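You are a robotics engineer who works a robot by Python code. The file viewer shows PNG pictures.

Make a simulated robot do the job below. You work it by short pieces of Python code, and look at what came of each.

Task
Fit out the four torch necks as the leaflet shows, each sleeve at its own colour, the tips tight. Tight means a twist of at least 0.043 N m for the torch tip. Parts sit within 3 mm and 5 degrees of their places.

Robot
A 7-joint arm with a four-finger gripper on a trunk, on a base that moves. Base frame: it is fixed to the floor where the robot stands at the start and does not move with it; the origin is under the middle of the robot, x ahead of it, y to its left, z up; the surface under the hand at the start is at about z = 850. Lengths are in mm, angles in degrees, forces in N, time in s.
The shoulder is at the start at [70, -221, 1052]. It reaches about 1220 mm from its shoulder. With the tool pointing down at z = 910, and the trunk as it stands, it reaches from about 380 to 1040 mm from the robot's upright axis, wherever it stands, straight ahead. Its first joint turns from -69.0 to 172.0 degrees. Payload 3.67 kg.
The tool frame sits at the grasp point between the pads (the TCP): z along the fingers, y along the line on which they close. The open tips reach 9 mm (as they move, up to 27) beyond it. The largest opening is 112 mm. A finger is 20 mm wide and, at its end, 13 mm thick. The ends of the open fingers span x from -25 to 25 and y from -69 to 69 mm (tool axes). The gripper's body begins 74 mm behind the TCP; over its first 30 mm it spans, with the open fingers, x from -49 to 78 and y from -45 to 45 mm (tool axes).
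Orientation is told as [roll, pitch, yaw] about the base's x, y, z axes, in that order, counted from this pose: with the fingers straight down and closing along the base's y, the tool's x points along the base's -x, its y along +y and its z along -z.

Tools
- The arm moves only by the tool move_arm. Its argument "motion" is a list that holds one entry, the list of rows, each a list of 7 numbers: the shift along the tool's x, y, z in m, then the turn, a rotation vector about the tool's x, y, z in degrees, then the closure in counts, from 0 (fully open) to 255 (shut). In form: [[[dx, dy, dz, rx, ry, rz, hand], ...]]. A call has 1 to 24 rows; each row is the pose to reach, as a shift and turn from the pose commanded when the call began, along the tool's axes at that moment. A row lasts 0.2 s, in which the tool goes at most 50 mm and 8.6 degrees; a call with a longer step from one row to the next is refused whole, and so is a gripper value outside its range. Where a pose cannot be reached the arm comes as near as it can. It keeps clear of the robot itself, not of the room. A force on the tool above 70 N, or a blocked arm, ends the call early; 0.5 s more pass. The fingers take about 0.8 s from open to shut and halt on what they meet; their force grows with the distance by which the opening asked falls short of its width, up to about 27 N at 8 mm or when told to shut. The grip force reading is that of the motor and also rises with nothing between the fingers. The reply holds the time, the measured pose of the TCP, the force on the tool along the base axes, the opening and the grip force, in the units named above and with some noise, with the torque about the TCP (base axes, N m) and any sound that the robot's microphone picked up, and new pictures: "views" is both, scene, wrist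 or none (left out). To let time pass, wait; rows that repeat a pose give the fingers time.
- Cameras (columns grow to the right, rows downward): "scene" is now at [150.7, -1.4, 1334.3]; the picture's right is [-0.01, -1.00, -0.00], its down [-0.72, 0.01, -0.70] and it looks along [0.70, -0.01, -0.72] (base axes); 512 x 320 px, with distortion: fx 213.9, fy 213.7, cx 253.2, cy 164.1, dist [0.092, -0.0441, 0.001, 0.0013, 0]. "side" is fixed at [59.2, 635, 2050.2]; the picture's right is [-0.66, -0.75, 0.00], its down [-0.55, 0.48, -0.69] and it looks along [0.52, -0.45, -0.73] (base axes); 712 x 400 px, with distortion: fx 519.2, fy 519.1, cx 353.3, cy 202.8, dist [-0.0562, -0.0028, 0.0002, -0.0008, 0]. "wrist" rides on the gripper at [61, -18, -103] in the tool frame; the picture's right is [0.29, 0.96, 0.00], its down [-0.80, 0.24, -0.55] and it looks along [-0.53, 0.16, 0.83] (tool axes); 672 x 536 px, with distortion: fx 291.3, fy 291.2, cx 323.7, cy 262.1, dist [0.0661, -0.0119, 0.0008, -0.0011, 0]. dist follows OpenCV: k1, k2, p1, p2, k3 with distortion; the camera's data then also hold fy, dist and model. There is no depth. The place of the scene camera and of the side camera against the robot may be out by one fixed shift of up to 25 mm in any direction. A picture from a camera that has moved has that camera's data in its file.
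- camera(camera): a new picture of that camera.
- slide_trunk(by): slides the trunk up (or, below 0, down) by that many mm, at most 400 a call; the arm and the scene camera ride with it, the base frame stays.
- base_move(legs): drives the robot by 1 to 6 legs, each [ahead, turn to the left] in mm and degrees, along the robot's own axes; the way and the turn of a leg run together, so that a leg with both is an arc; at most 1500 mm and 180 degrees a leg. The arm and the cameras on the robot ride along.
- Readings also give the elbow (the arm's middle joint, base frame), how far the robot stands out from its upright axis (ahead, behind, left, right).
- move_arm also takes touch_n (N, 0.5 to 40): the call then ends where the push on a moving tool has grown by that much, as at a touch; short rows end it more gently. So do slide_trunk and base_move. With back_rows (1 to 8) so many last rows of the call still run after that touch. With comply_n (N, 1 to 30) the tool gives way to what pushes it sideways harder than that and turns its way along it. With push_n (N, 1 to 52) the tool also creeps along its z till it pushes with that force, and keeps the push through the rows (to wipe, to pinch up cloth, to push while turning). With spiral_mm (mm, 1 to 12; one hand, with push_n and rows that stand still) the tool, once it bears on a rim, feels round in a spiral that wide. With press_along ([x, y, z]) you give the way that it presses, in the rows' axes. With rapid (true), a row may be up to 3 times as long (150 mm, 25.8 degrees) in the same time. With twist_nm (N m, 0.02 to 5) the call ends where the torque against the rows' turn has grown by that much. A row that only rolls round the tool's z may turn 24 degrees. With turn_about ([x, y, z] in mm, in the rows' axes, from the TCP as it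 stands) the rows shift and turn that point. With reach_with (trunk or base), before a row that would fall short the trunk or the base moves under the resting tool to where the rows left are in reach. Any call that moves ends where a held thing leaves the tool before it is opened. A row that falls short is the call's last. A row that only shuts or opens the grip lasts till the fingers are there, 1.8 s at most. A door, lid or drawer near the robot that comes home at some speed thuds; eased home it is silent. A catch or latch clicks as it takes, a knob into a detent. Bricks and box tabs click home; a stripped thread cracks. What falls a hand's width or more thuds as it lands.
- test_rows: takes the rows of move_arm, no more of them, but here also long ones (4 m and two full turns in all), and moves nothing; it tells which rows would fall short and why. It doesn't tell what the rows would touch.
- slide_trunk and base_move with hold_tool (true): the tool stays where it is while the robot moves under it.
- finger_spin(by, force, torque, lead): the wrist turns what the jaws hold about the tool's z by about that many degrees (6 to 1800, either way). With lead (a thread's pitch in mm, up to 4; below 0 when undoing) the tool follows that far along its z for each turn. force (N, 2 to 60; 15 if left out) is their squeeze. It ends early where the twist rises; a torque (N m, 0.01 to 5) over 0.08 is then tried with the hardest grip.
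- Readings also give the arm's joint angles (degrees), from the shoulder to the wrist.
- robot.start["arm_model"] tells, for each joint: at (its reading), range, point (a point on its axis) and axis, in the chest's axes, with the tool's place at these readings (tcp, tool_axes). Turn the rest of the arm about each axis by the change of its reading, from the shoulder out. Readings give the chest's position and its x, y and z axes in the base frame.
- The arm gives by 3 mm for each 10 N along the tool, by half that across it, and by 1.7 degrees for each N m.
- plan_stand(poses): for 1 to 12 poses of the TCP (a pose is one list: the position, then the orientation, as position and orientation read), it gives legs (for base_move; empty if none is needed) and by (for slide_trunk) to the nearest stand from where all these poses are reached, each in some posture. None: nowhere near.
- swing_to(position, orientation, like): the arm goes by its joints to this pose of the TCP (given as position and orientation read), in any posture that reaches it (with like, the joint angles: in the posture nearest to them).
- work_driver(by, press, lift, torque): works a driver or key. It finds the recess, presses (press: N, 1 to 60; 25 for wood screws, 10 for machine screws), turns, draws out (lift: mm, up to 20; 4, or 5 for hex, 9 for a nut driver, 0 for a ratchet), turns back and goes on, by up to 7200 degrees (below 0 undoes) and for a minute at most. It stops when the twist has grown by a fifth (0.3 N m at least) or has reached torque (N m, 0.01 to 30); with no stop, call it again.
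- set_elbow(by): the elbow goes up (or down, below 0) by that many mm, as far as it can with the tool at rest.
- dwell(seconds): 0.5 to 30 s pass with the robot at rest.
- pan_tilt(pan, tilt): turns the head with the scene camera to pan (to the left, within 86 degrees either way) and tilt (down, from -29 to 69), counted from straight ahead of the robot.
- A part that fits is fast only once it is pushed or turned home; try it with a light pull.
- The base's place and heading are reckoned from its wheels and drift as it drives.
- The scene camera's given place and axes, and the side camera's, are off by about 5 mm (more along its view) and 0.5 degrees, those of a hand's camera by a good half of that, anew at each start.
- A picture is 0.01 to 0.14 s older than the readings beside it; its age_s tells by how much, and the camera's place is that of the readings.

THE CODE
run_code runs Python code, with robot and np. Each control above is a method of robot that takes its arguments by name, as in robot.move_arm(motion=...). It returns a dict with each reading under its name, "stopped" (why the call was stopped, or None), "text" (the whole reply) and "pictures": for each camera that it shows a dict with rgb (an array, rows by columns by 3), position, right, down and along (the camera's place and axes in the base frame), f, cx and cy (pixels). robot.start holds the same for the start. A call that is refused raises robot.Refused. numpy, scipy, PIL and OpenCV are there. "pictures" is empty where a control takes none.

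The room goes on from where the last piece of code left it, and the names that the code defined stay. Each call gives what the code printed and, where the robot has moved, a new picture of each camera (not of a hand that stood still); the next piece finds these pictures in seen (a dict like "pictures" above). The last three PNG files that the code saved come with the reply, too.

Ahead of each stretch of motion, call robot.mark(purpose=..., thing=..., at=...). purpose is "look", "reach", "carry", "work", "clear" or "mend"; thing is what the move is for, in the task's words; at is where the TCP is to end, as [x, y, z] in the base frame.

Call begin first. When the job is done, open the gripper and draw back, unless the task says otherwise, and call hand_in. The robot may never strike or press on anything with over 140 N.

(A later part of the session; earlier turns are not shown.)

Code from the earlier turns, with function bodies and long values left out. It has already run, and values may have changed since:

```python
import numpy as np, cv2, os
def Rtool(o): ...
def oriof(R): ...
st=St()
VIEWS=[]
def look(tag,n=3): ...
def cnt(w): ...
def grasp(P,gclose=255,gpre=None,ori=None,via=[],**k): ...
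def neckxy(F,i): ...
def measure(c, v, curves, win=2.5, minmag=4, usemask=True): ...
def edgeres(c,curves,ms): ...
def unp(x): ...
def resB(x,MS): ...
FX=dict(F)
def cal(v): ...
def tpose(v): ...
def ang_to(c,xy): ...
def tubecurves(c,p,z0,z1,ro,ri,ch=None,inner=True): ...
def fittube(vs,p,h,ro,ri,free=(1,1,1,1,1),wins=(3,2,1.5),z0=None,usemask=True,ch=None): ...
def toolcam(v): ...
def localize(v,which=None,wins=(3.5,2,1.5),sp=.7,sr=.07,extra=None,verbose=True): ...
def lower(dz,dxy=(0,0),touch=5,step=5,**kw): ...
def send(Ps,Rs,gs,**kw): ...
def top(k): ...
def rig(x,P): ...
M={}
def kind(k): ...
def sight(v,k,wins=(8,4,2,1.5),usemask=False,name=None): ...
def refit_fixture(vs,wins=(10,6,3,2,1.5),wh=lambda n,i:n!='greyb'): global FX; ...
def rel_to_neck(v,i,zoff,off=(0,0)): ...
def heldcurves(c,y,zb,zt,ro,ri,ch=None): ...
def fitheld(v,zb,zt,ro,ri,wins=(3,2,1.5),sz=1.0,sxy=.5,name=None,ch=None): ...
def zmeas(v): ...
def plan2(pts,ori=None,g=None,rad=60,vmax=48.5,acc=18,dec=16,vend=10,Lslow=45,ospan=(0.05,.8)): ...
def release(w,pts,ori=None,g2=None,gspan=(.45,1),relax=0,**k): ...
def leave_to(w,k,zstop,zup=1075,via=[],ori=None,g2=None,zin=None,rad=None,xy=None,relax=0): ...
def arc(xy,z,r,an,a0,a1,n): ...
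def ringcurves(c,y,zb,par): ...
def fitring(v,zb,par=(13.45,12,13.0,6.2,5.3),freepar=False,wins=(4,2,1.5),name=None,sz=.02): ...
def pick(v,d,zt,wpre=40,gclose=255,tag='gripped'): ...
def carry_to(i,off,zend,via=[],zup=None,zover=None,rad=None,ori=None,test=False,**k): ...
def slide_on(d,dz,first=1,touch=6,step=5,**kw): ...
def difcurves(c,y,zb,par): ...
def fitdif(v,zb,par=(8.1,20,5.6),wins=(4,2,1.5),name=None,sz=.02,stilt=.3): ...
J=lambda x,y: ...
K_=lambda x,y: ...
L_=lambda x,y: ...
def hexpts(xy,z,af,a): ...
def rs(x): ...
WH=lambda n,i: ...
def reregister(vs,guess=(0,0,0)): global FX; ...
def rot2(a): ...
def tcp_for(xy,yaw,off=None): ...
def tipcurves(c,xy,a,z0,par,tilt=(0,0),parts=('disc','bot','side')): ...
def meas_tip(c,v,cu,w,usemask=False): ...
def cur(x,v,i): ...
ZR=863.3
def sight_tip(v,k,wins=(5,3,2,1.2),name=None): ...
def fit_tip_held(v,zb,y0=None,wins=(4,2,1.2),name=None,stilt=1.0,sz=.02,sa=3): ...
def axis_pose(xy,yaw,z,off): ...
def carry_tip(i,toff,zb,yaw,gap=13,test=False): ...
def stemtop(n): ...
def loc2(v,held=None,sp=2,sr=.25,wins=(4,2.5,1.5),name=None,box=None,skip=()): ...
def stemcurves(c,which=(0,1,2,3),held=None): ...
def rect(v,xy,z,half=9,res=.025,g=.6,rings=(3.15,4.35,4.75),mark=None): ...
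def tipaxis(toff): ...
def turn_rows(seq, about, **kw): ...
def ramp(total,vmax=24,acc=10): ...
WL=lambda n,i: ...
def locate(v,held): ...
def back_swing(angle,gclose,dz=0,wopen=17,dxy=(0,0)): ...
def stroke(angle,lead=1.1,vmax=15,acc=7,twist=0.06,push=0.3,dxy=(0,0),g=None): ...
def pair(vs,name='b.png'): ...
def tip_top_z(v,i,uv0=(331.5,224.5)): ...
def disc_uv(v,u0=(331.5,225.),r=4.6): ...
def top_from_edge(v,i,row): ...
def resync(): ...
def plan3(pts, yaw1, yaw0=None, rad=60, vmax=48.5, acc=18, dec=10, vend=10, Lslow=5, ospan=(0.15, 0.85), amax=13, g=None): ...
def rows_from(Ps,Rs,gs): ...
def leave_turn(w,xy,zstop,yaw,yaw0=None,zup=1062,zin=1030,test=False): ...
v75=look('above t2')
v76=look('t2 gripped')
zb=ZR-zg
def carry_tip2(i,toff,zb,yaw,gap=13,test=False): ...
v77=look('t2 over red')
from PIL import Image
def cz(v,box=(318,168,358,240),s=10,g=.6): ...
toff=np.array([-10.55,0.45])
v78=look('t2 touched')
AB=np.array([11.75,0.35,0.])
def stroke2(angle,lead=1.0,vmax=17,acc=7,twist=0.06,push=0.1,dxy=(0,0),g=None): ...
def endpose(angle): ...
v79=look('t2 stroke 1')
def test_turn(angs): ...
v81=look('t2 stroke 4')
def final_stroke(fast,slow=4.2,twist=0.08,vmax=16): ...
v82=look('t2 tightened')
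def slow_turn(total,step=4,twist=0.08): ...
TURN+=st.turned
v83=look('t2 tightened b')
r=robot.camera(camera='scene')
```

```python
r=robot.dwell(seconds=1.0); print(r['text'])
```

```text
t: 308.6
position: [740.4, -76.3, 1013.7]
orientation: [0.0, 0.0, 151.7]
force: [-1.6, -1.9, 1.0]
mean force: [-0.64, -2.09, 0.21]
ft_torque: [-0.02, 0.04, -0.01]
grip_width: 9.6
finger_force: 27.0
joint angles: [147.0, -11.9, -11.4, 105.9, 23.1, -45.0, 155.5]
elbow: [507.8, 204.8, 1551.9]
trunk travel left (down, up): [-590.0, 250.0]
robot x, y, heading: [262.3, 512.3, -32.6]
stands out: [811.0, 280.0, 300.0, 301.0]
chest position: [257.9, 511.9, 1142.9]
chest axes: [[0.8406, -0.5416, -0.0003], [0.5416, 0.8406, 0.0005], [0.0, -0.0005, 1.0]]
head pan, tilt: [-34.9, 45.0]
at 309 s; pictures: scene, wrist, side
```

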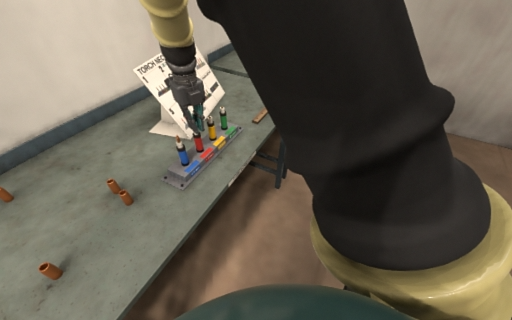

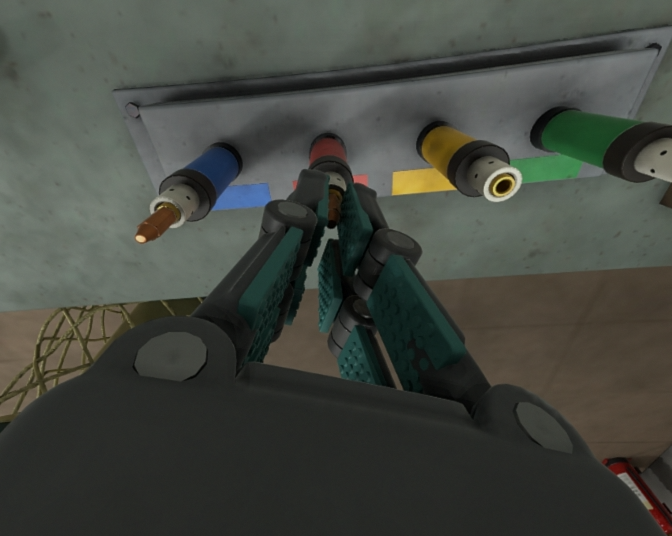

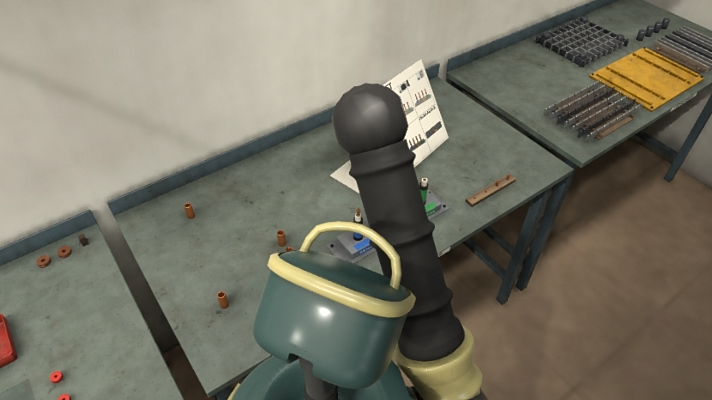

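```python
robot.mark(purpose='work',thing='torch tip',at=endpose(-42))
r=back_swing(48,255,dz=-0.3)
v84=look('t2 regrip')
r=slow_turn(18,step=3,twist=0.07); print(st.turned)
if r['stopped']: resync()
v85=look('t2 check')
Image.fromarray(np.hstack([cz(v84),cz(v85),cz(VIEWS[74]),cz(VIEWS[75])])).save('a.png')
```

```text
t 311.1 pos [740.0, -86.9, 1014.2] ori [0.2, 0.0, -160.1] F [1.0, -1.8, 0.9] T [-0.01, -0.01, -0.03] w 9.6 ff 26.9 stop None
   cmd [ 740.86  -86.87 1014.17] [   0.     0.  -160.4] q [148.0, -1.9, -3.8, 105.3, 5.2, -42.7, 121.2] elbow [459.3, 134.9, 1564.8]
   >> mean force: [0.55, -0.49, 0.4]
   >> joints allow a turn about the tool's z of: [60.0, -350.0]
   torque about the tip -0.006 force in tool axes [ 0.34  2.03 -0.9 ]
turned 17.1
t 313.6 pos [738.2, -81.3, 1014.3] ori [-0.1, 0.3, -177.5] F [0.3, 0.9, 1.7] T [0.0, 0.03, 0.01] w 9.6 ff 26.7 stop stopped in row 6: the torque grew by the amount asked; the commanded pose is now the measured one
   cmd [ 740.29  -83.42 1014.12] [   0.     0.  -177.5] q [147.9, -5.1, -6.4, 105.7, 11.7, -43.0, 133.4] elbow [477.0, 157.0, 1561.4]
   >> joints allow a turn about the tool's z of: [40.0, -360.0]
   >> stopped in row 6: the torque grew by the amount asked; the commanded pose is now the measured one
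   torque about the tip -0.001 force in tool axes [ 0.34 -0.89 -1.7 ]
17.09969466335962
at 314 s; pictures: scene, wrist, side, a.png
```

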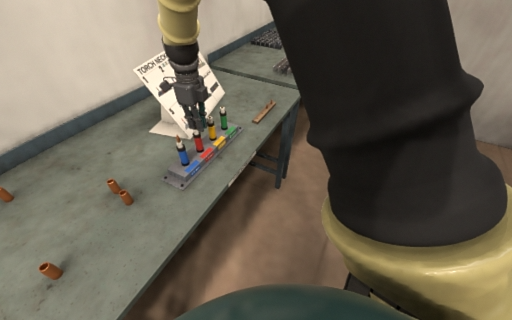

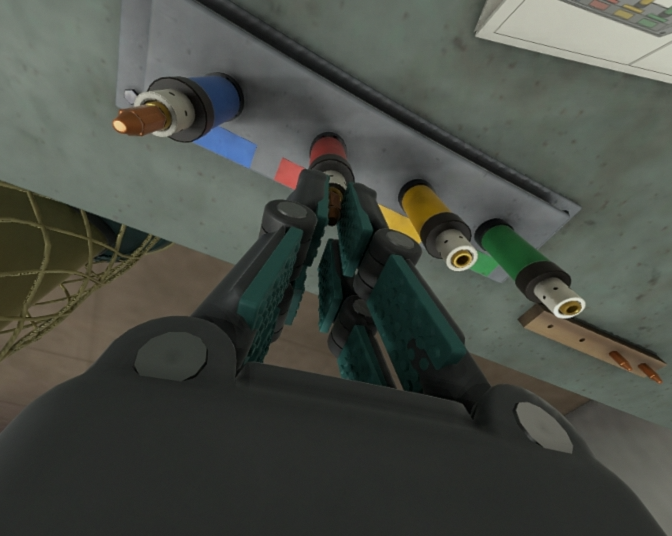

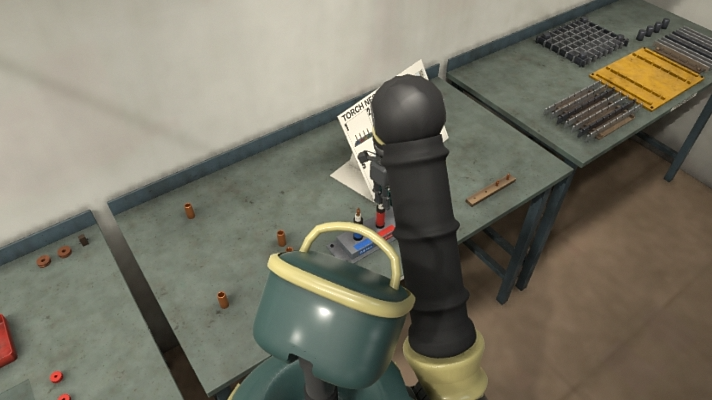

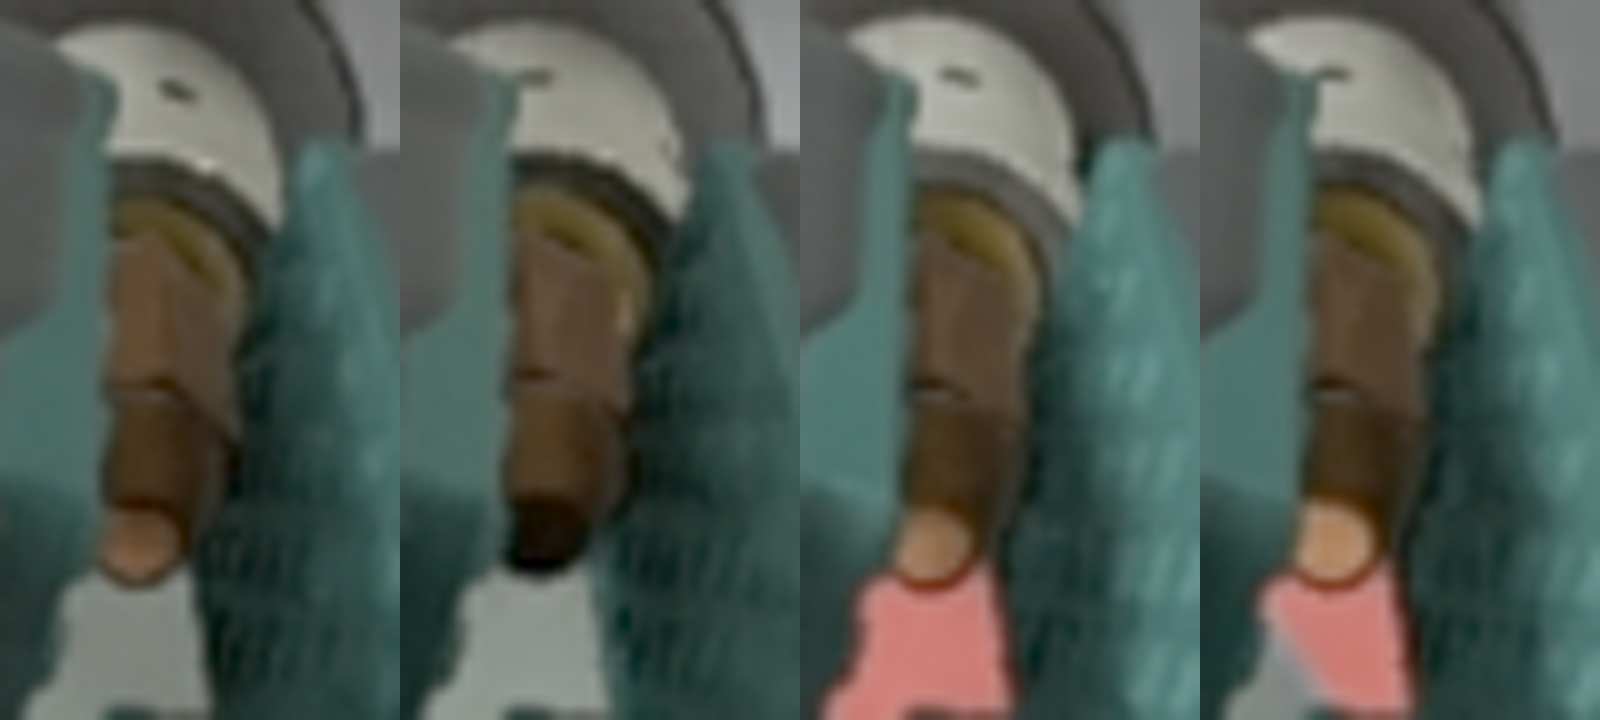

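```python
robot.mark(purpose='work',thing='torch tip',at=endpose(2))
r=slow_turn(8,step=2.7,twist=0.065); print(st.turned)
if r['stopped']: resync()
v86=look('t2 check 2')
Image.fromarray(np.hstack([cz(v84),cz(v85),cz(v86)])).save('a.png')
```

```text
turned 1.3
t 314.4 pos [738.2, -81.0, 1014.2] ori [-0.1, 0.3, -178.8] F [0.0, 1.1, 0.4] T [-0.05, 0.02, 0.0] w 9.6 ff 27.2 stop stopped in row 2: the torque grew by the amount asked; the commanded pose is now the measured one
   cmd [ 738.2   -81.03 1014.29] [  -0.11    0.3  -178.8 ] q [147.8, -5.5, -6.7, 105.8, 12.4, -43.0, 134.1] elbow [482.4, 159.7, 1560.8]
   >> joints allow a turn about the tool's z of: [40.0, -360.0]
   >> stopped in row 2: the torque grew by the amount asked; the commanded pose is now the measured one
   torque about the tip -0.013 force in tool axes [ 0.03 -1.1  -0.4 ]
1.2999801999360918
at 314 s; pictures: scene, wrist, side, a.png
```

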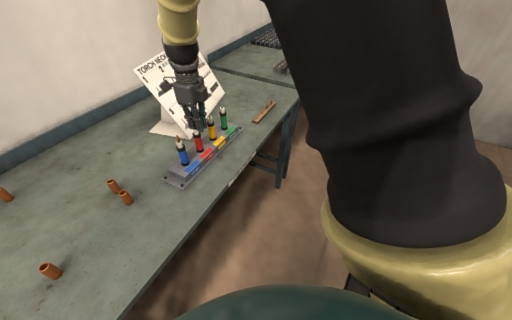

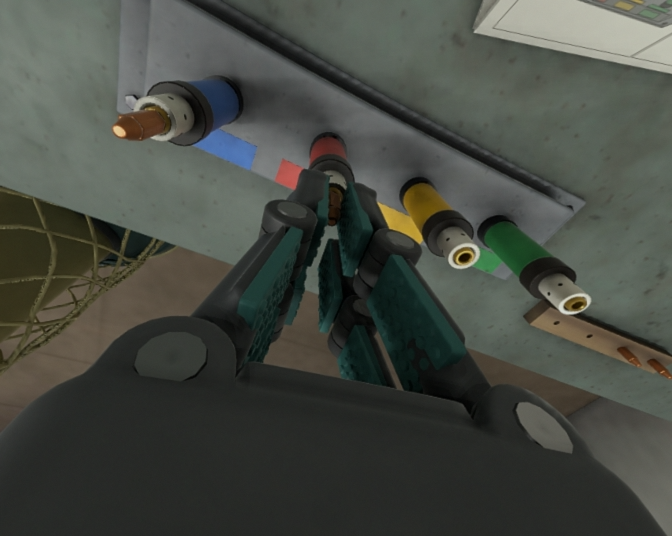

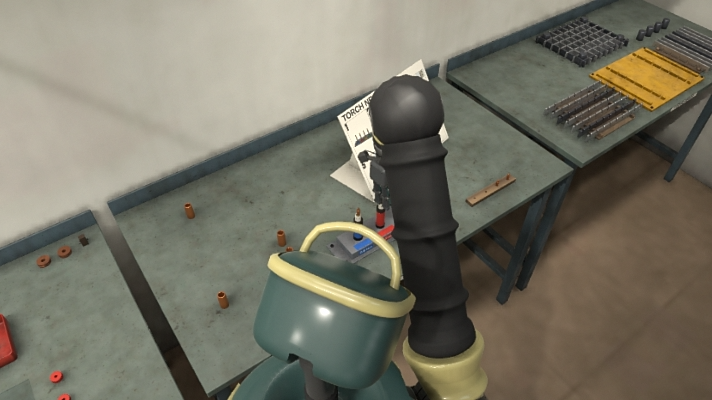

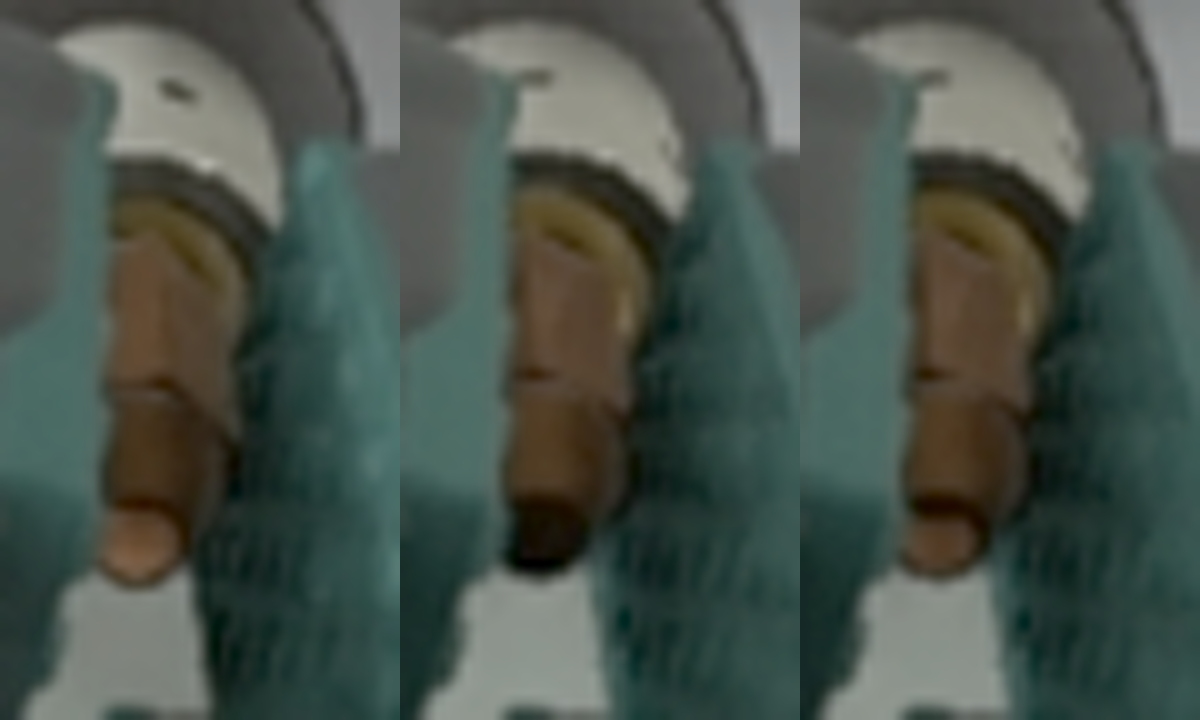

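```python
print(M['t3'],M['t4'])
sight_tip(v75,'t3',wins=(7,4,2,1.2)); sight_tip(v75,'t4',wins=(7,4,2,1.2))
xy=tcp_for(M['t3'],-6.3)-np.array([0.6,-1.1])
robot.mark(purpose='reach',thing='torch tip',at=[float(xy[0]),float(xy[1]),940.])
r=leave_turn(24,xy,940,-6.3)
v87=look('above t3'); d=sight_tip(v87,'t3',wins=(7,4,2,1.2),name='a.png')
```

```text
[ 635.07 -497.14] [ 629.38 -546.91]
t3 [ 635.69 -497.8    23.83] moved [ 0.62 -0.66] med 0.12558007828910028 needs [ -3.65 -49.9 ]
t4 [ 629.99 -547.67   20.09] moved [ 0.61 -0.75] med 0.11700246158836516 needs [ -9.35 -99.77]
t 320.3 pos [647.4, -499.7, 941.7] ori [0.0, 0.0, -6.0] F [-0.4, 0.5, -0.2] T [-0.02, 0.01, -0.01] w 22.9 ff 0.1 stop None
   cmd [ 646.15 -498.12  940.  ] [ 0.   0.  -6.3] q [121.6, 40.7, 19.1, 58.6, -40.7, -67.4, -34.8] elbow [320.6, -185.5, 1320.2]
   >> joints allow a turn about the tool's z of: [240.0, -140.0]
t3 [ 636.3  -496.61   25.9 ] moved [0.61 1.2 ] med 0.19683429102074204 needs [-1.01  2.17]
at 320 s; pictures: scene, wrist, side, a.png
```

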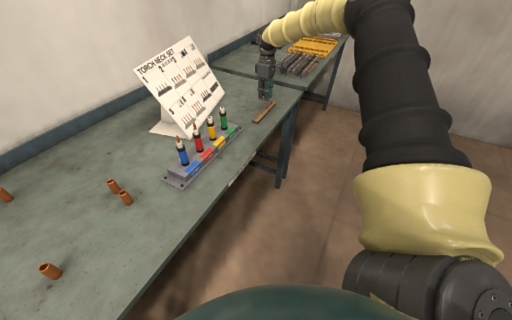

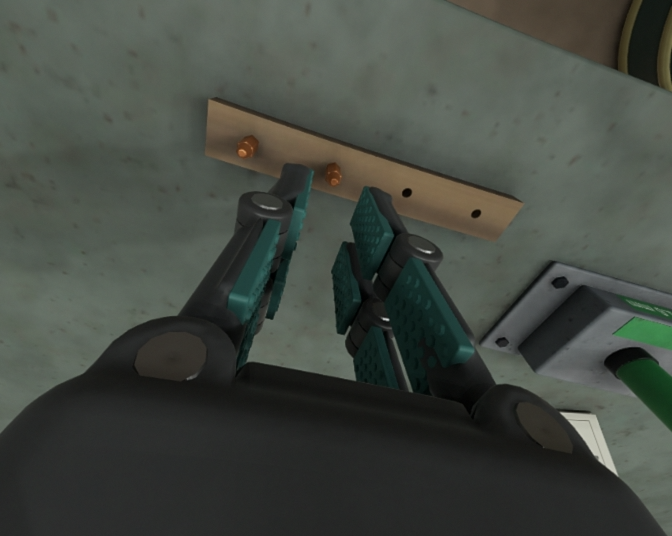

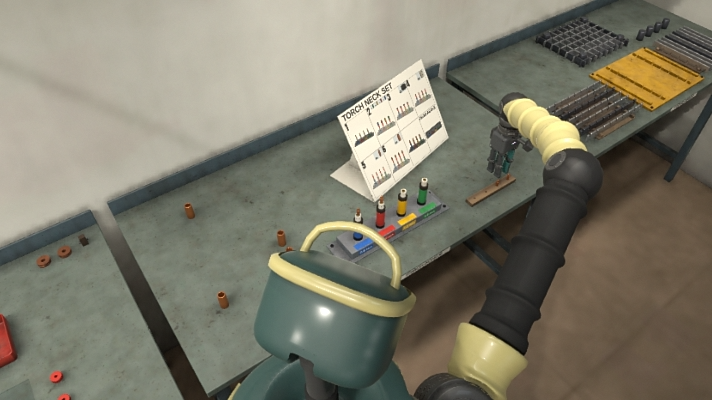

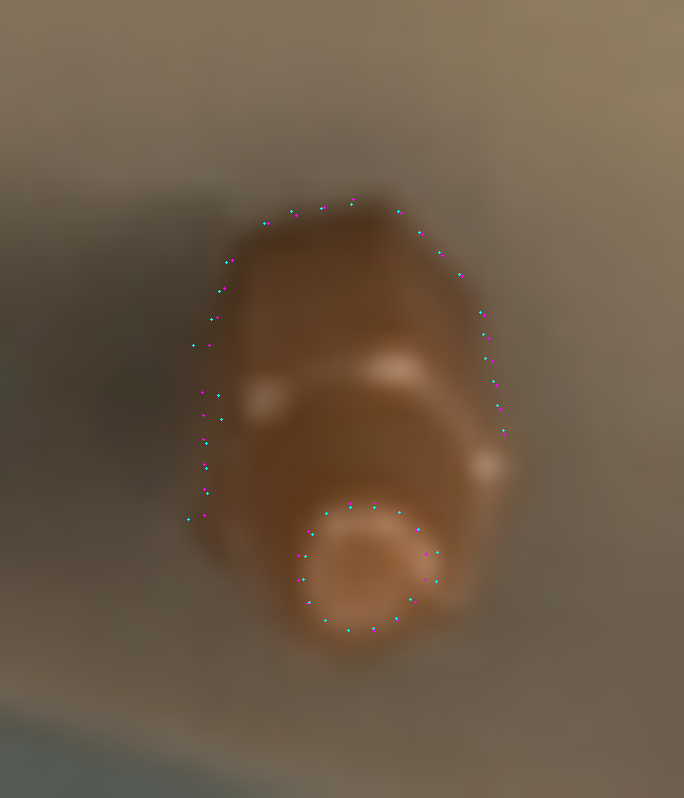

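```python
P=[st.P[0]+d[0],st.P[1]+d[1],st.P[2]+(892-zmeas(v87))]
robot.mark(purpose='reach',thing='torch tip',at=[float(x) for x in P])
r=grasp(P,255,cnt(18),ori=[0,0,-6.3])
v88=look('t3 gripped'); zg=zmeas(v88); print('zg',zg, tpose(v88)[0], oriof(tpose(v88)[1]))
y=fit_tip_held(v88,ZR-zg,name='a.png'); toff=y[:2]; zb=ZR-zg; print(toff,zb)
Image.fromarray(np.hstack([cz(v88),cz(v76),cz(VIEWS[61])])).save('b.png')
```

```text
t 322.1 pos [646.4, -498.4, 891.6] ori [0.1, 0.1, -6.0] F [0.8, -0.6, -0.1] T [-0.01, 0.04, 0.01] w 9.7 ff 26.4 stop None
   cmd [ 645.14 -495.95  889.55] [ 0.   0.  -6.3] q [118.0, 41.3, 19.9, 59.1, -41.2, -63.9, -34.4] elbow [326.9, -194.0, 1301.3]
   >> mean force: [0.25, -0.39, 0.28]
   >> joints allow a turn about the tool's z of: [240.0, -140.0]
zg 891.8108519731722 [ 645.21 -498.69  892.02] [ 0.13  0.13 -6.01]
tip base [-10.22  -0.59] angle 31.0 lean [0.61 2.96] dz -0.0 n 14 med 0.18
[-10.22  -0.59] -28.510851973172294
at 322 s; pictures: scene, wrist, side, a.png, b.png
```

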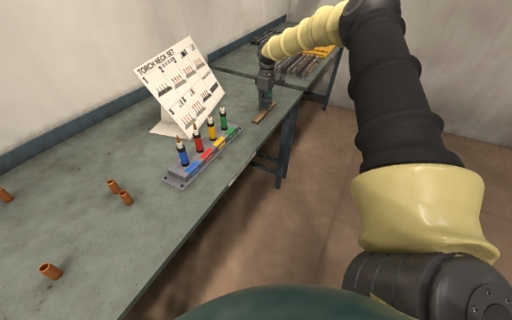

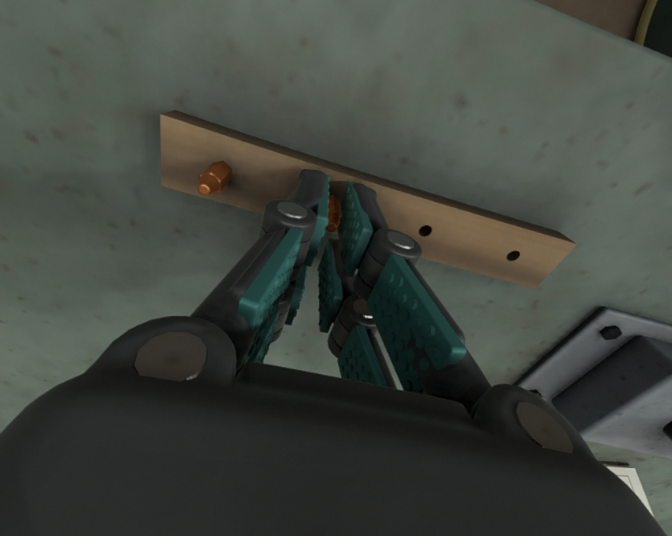

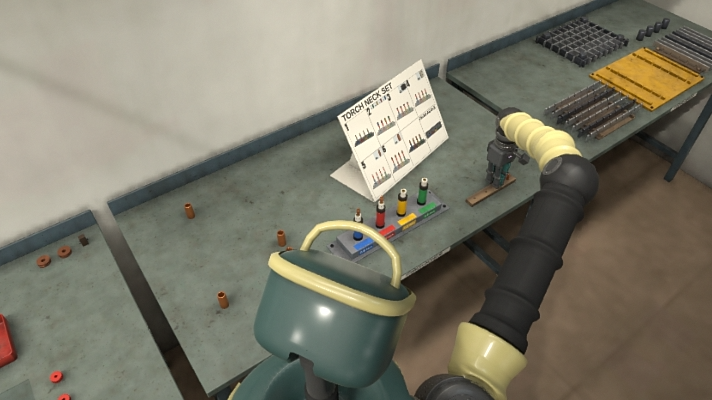

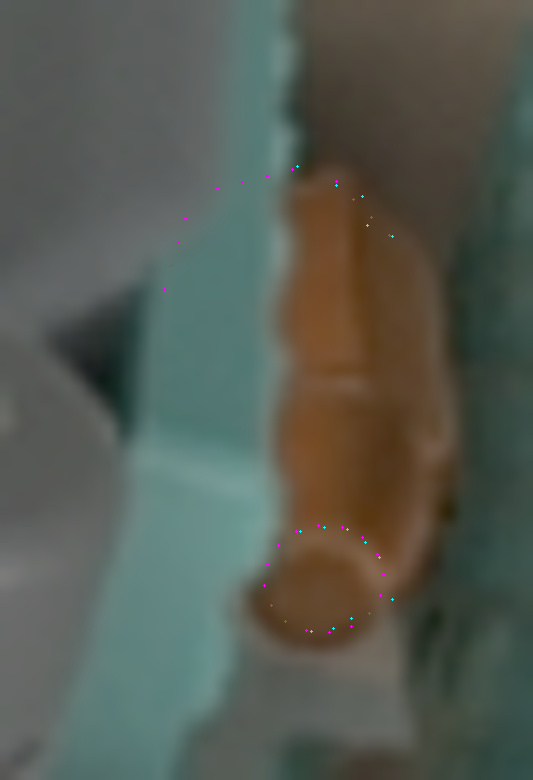

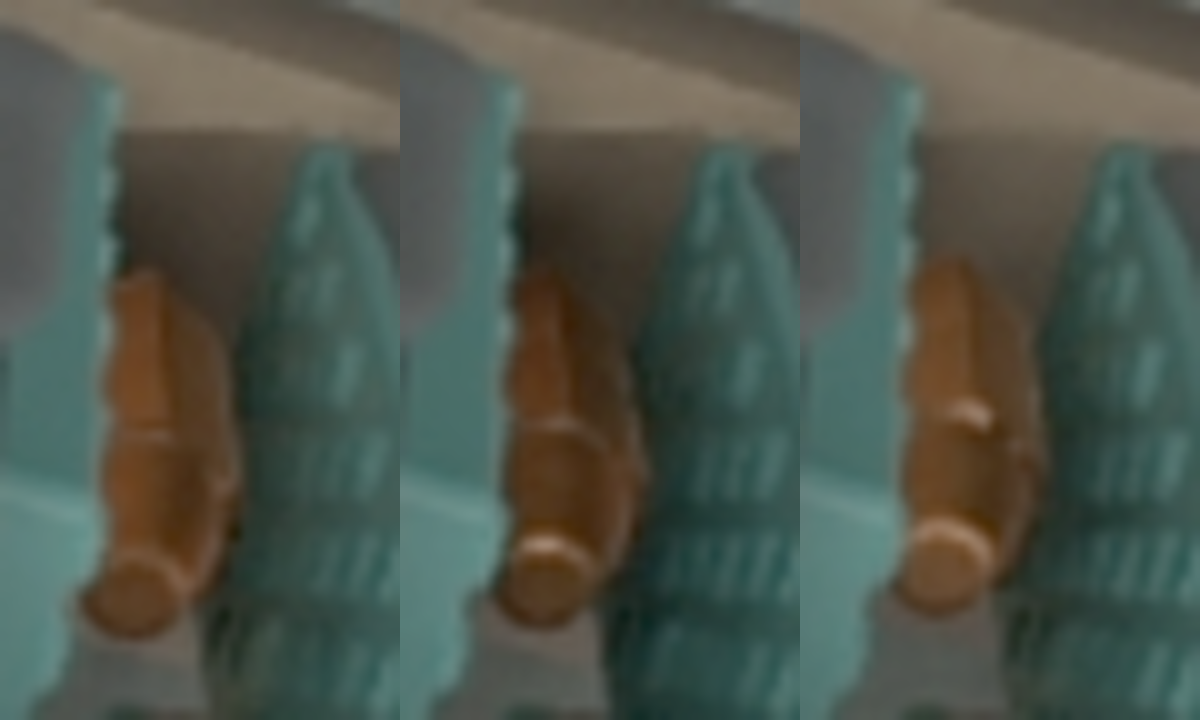

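```python
toff=np.array([-10.0,0.4])
st.P=np.array([645.9,-498.2,891.8]); st.R=Rtool([0.0,0.0,-6.0]); OFFCMD=np.array([0.6,-0.6,0])
carry_tip2(2,toff,zb,172,test=True)
Ps=[];Rs=[]
n=neckxy(FX,2)
Ps+=[st.P+[0,0,140]];Rs+=[st.R]
for yw in [60,120,172,120,60,0,-60,-120,-170,-200,-210,-220,-230,-240]:
    P_,R_=axis_pose(n,yw,1015,toff); Ps.append(P_); Rs.append(R_)
rows=[]
for P_,R_,yw in zip(Ps,Rs,[-6,60,120,172,120,60,0,-60,-120,-170,-200,-210,-220,-230,-240]):
    s=st.R.T@(P_-st.P)/1000; rows.append([float(x) for x in s]+[0.,0.,float(-(yw+6)),255.])
print(robot.test_rows(motion=[rows])['text'])
```

```text
21 [[ 645.9  -498.2   899.72   -6.  ]
 [ 645.9  -498.2   914.86   -6.  ]
 [ 645.9  -498.2   937.21   -2.5 ]
 [ 646.31 -496.61  966.72    5.99]
 [ 648.55 -487.85 1000.02   15.91]
 [ 653.51 -468.46 1028.21   27.03]
 [ 660.85 -439.79 1046.12   39.13]
 [ 669.25 -406.98 1053.79   51.98]
 [ 677.87 -373.29 1055.39   65.35]
 [ 686.51 -339.56 1056.31   79.01]
 [ 695.14 -305.83 1057.22   92.75]
 [ 703.78 -272.1  1058.14  106.31]
 [ 711.89 -240.39 1059.    119.49]
 [ 718.86 -213.17 1059.74  132.06]
 [ 724.68 -190.45 1060.36  143.77]
 [ 729.24 -172.6  1057.52  154.42]
 [ 731.72 -162.91 1047.85  163.77]
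 [ 732.42 -160.18 1038.78  171.58]
 [ 732.55 -159.68 1033.59  172.  ]
 [ 732.57 -159.62 1029.28  172.  ]
 [ 732.57 -159.62 1025.19  172.  ]]
every row is in reach
every row is in reach
at 322 s; pictures: scene, wrist, side
```

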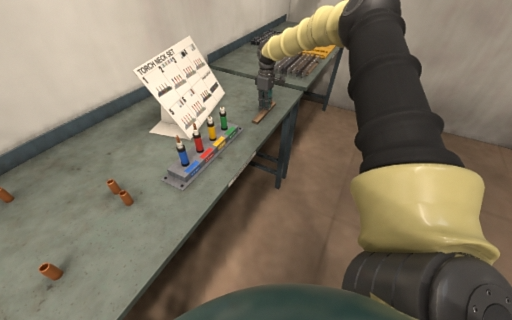

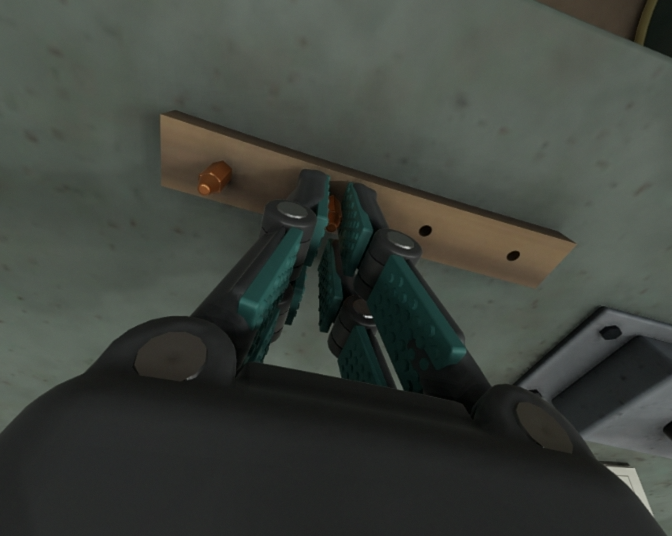

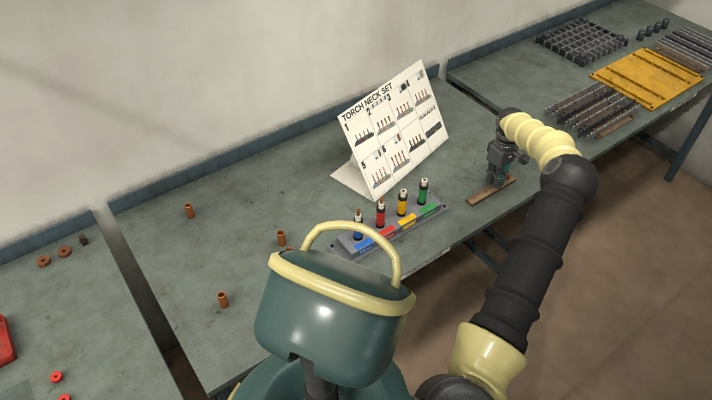

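```python
P_,_=axis_pose(neckxy(FX,2),165,FX['zt']+13-zb,toff)
robot.mark(purpose='carry',thing='torch tip',at=[float(x) for x in P_])
r=carry_tip2(2,toff,zb,165)
v89=look('t3 over yellow')
locate(v89,2)
d,tip=rel_to_neck(v89,2,-zb+7,toff)
Image.fromarray(np.hstack([cz(v89),cz(v77),cz(VIEWS[62])])).save('a.png')
Image.fromarray(rect(v89,neckxy(FX,2),FX['zt'])).save('b.png')
```

```text
t 326.6 pos [734.6, -157.6, 1023.3] ori [-0.1, -0.2, 164.9] F [-1.0, 0.1, -0.2] T [0.02, -0.02, 0.03] w 9.7 ff 26.9 stop None
   cmd [ 732.86 -158.44 1025.19] [  0.   0. 165.] q [130.6, 44.5, 43.9, 98.8, -63.6, -72.7, -159.1] elbow [272.3, -171.4, 1373.5]
   >> joints allow a turn about the tool's z of: [360.0, -10.0]
loc n 176 med 0.14 d [ 0.24 -0.57 -1.58  0.15  0.03 -0.01] tool [ 736.78 -158.31 1024.09] [  0.11  -0.22 165.01] tool-cmd [ 3.92  0.12 -1.11]
    [('si', 1, 9, -0.75), ('si', 3, 24, -0.44)]
part end at [ 746.19 -161.32  988.54] needs [-3.17 -0.7 ]
at 327 s; pictures: scene, wrist, side, a.png, b.png
```

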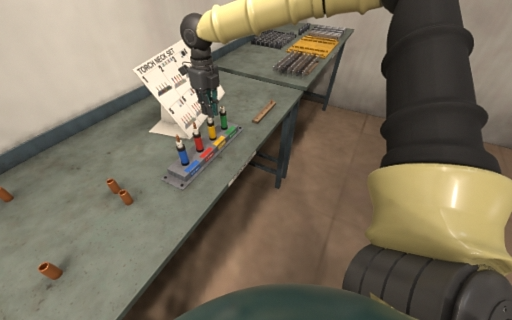

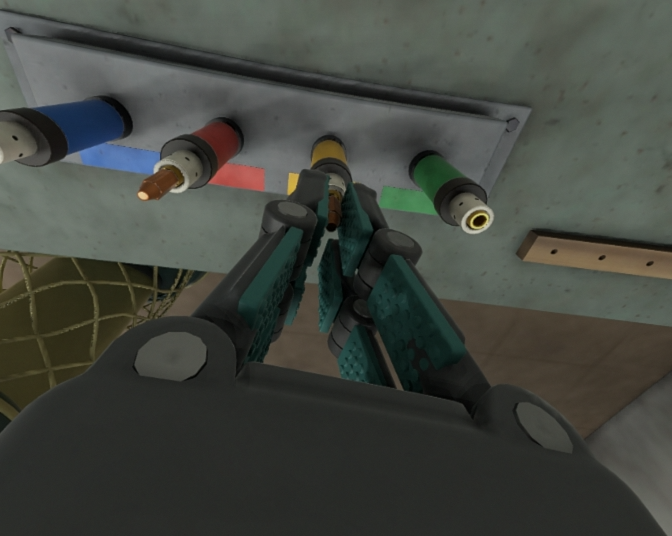

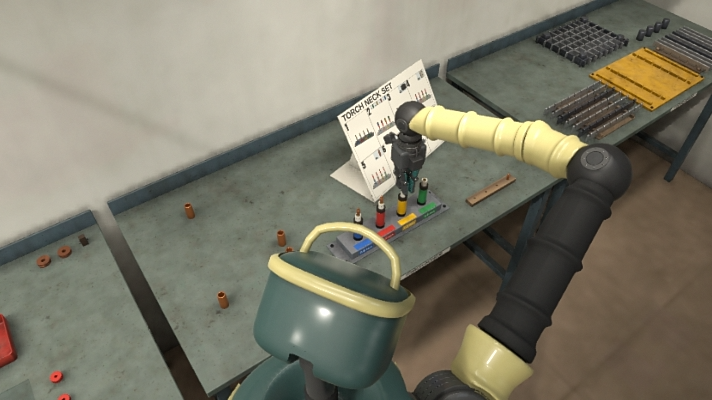

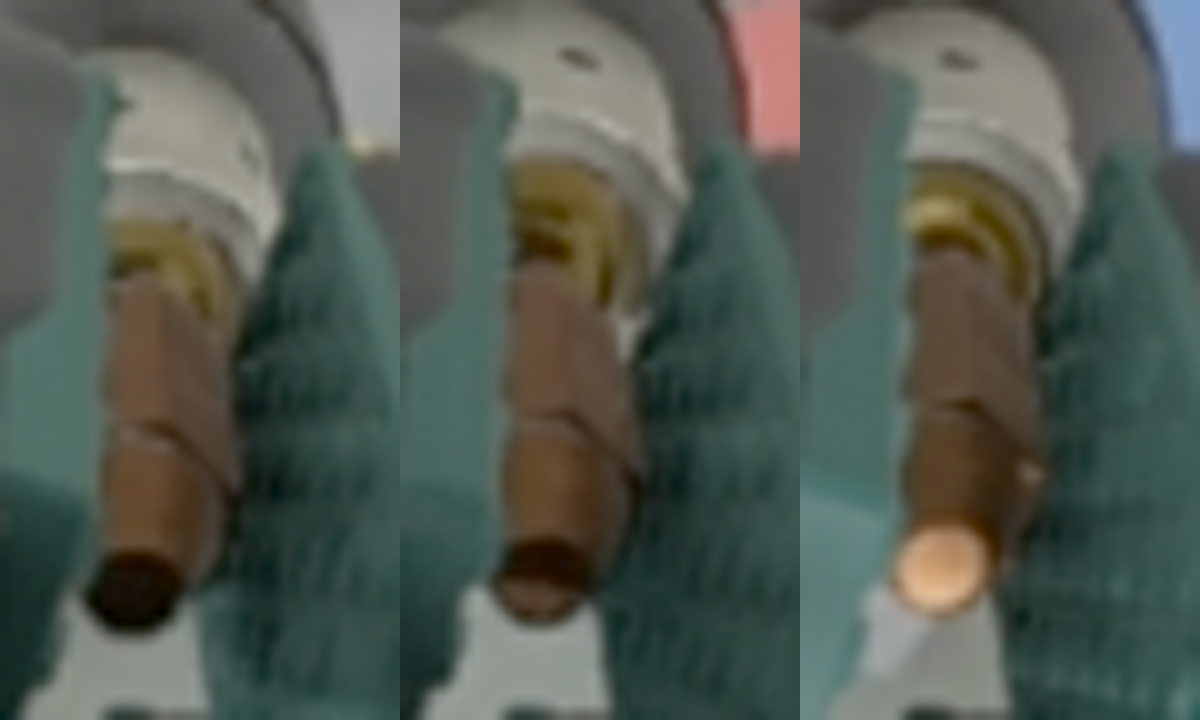

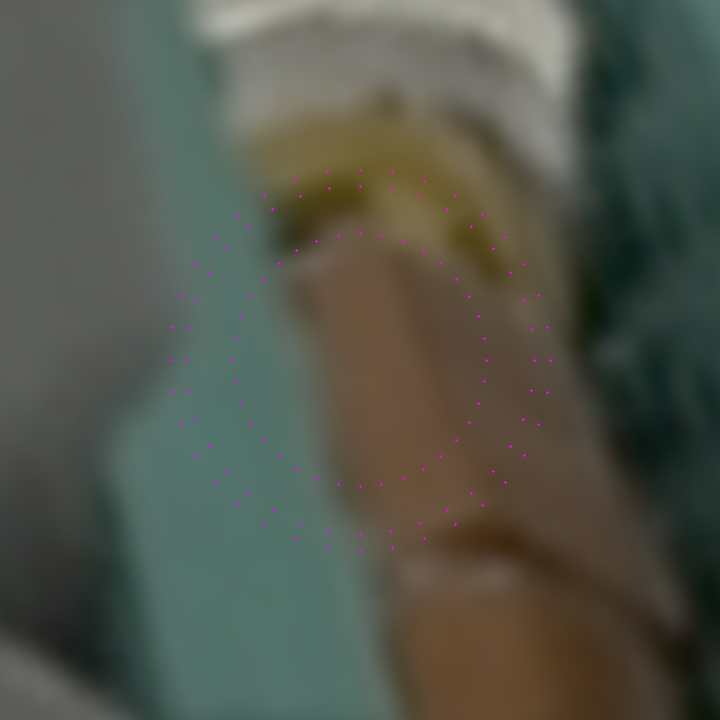

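```python
robot.mark(purpose='carry',thing='torch tip',at=[float(st.P[0]+d[0]),float(st.P[1]+d[1]),1015.])
r=slide_on(d,14,first=1.0,touch=3.5,step=2.5)
v90=look('t3 touched'); locate(v90,2); d2,tip=rel_to_neck(v90,2,-zb,toff)
Image.fromarray(np.hstack([cz(v90),cz(v78),cz(VIEWS[63])])).save('a.png')
```

```text
t 328.7 pos [730.0, -157.7, 1014.0] ori [-0.1, -0.3, 164.9] F [-3.6, 0.6, 1.2] T [0.0, 0.02, -0.03] w 9.7 ff 26.9 stop stopped in row 8: the force on the tool changed by as much as was asked; the commanded pose now lies on the row's line, as far along as the tool got
   cmd [ 729.68 -159.13 1014.  ] [  0.   0. 165.] q [130.4, 44.7, 43.3, 99.3, -64.0, -72.0, -159.0] elbow [270.1, -171.6, 1374.8]
   >> joints allow a turn about the tool's z of: [360.0, -10.0]
   >> stopped in row 8: the force on the tool changed by as much as was asked; the commanded pose now lies on the row's line, as far along as the tool got
loc n 175 med 0.18 d [ 1.12 -2.34 -0.91  0.08  0.02 -0.01] tool [ 733.06 -159.08 1015.16] [  0.05  -0.26 164.96] tool-cmd [3.38 0.05 1.16]
    [('si', 1, 6, 0.0), ('si', 3, 24, -0.5)]
part end at [ 742.49 -162.05  986.61] needs [0.53 0.04]
at 329 s; pictures: scene, wrist, side, a.png
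```

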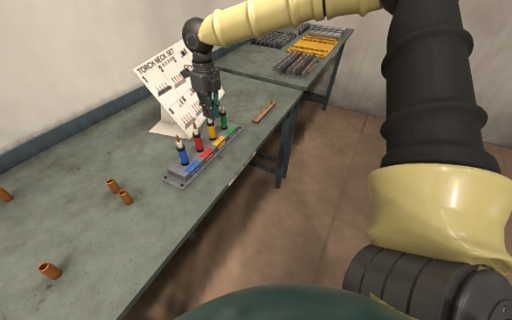

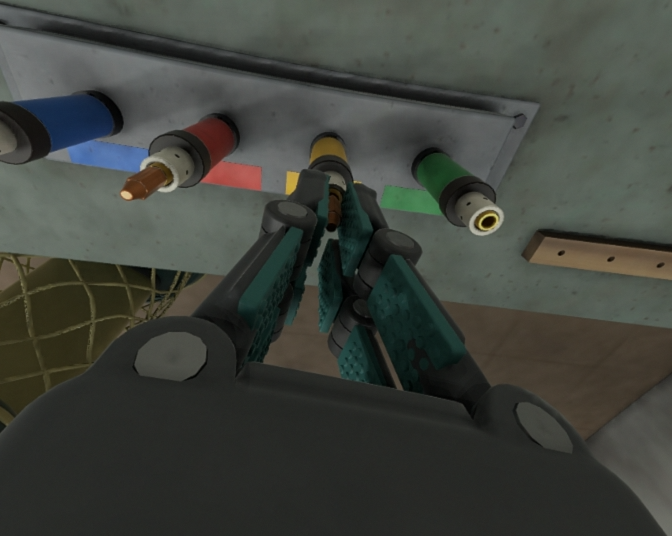

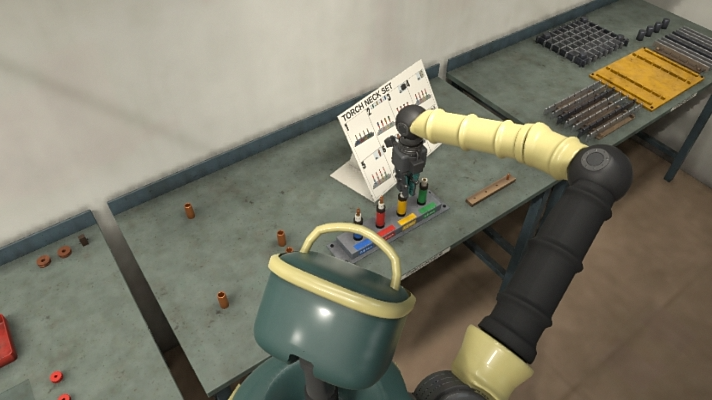

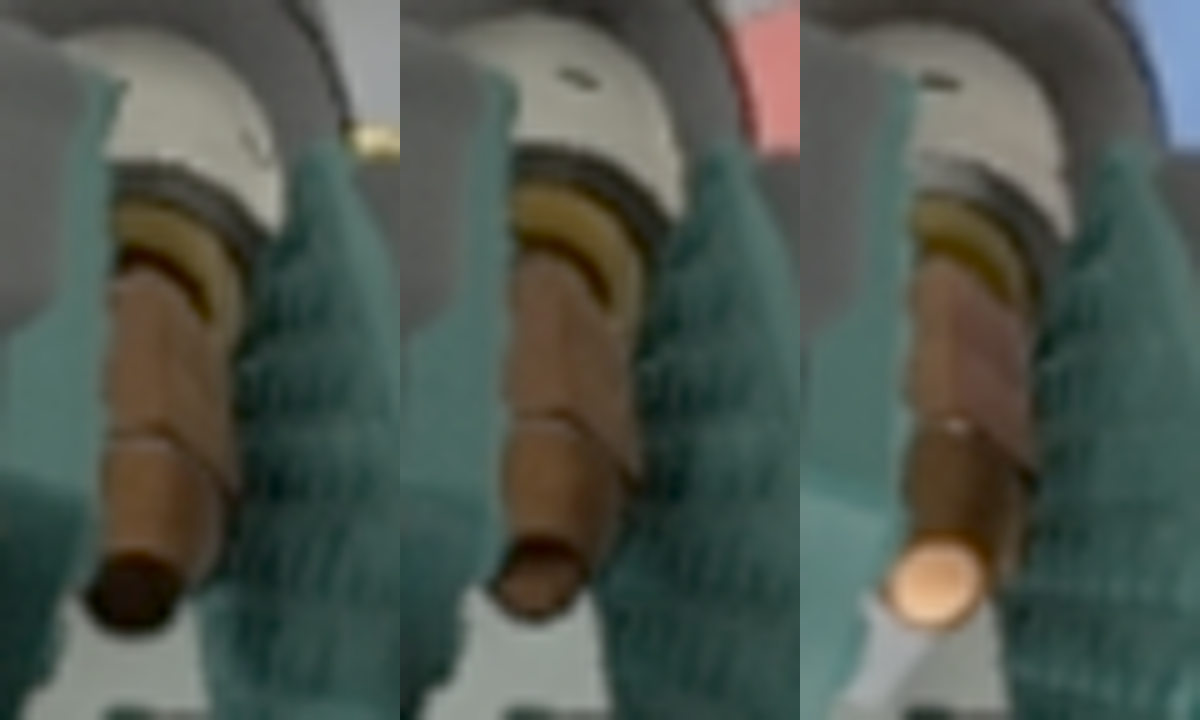

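```python
AB=np.array([11.25,0.35,0.])
robot.mark(purpose='work',thing='torch tip',at=endpose(368))
r=stroke2(368,lead=1.0,push=1.1,vmax=18,dxy=(-0.3,0))
TURN=st.turned
v91=look('t3 stroke 1'); locate(v91,2); d2,tip=rel_to_neck(v91,2,-zb,toff)
Image.fromarray(np.hstack([cz(v91),cz(v90),cz(v79)])).save('a.png')
```

```text
t 333.7 pos [731.3, -156.5, 1014.1] ori [0.3, 0.0, 156.6] F [-2.3, -0.5, 0.8] T [0.0, 0.01, -0.03] w 9.7 ff 26.6 stop None
   cmd [ 729.95 -157.59 1011.88] [  0.   0. 157.] q [141.5, -12.1, -21.2, 99.6, 29.3, -49.9, 140.8] elbow [541.4, 184.2, 1519.4]
   >> joints allow a turn about the tool's z of: [20.0, -360.0]
   torque about the tip -0.014 force in tool axes [-1.92  1.36 -0.8 ]
loc n 180 med 0.12 d [-0.1  -1.04 -0.99  0.06 -0.    0.03] tool [ 733.27 -157.72 1013.72] [  0.25   0.02 156.62] tool-cmd [ 3.32 -0.14  1.84]
    [('si', 1, 7, -1.06), ('si', 3, 24, -0.61)]
part end at [ 742.25 -162.17  985.21] needs [0.76 0.16]
at 334 s; pictures: scene, wrist, side, a.png
```

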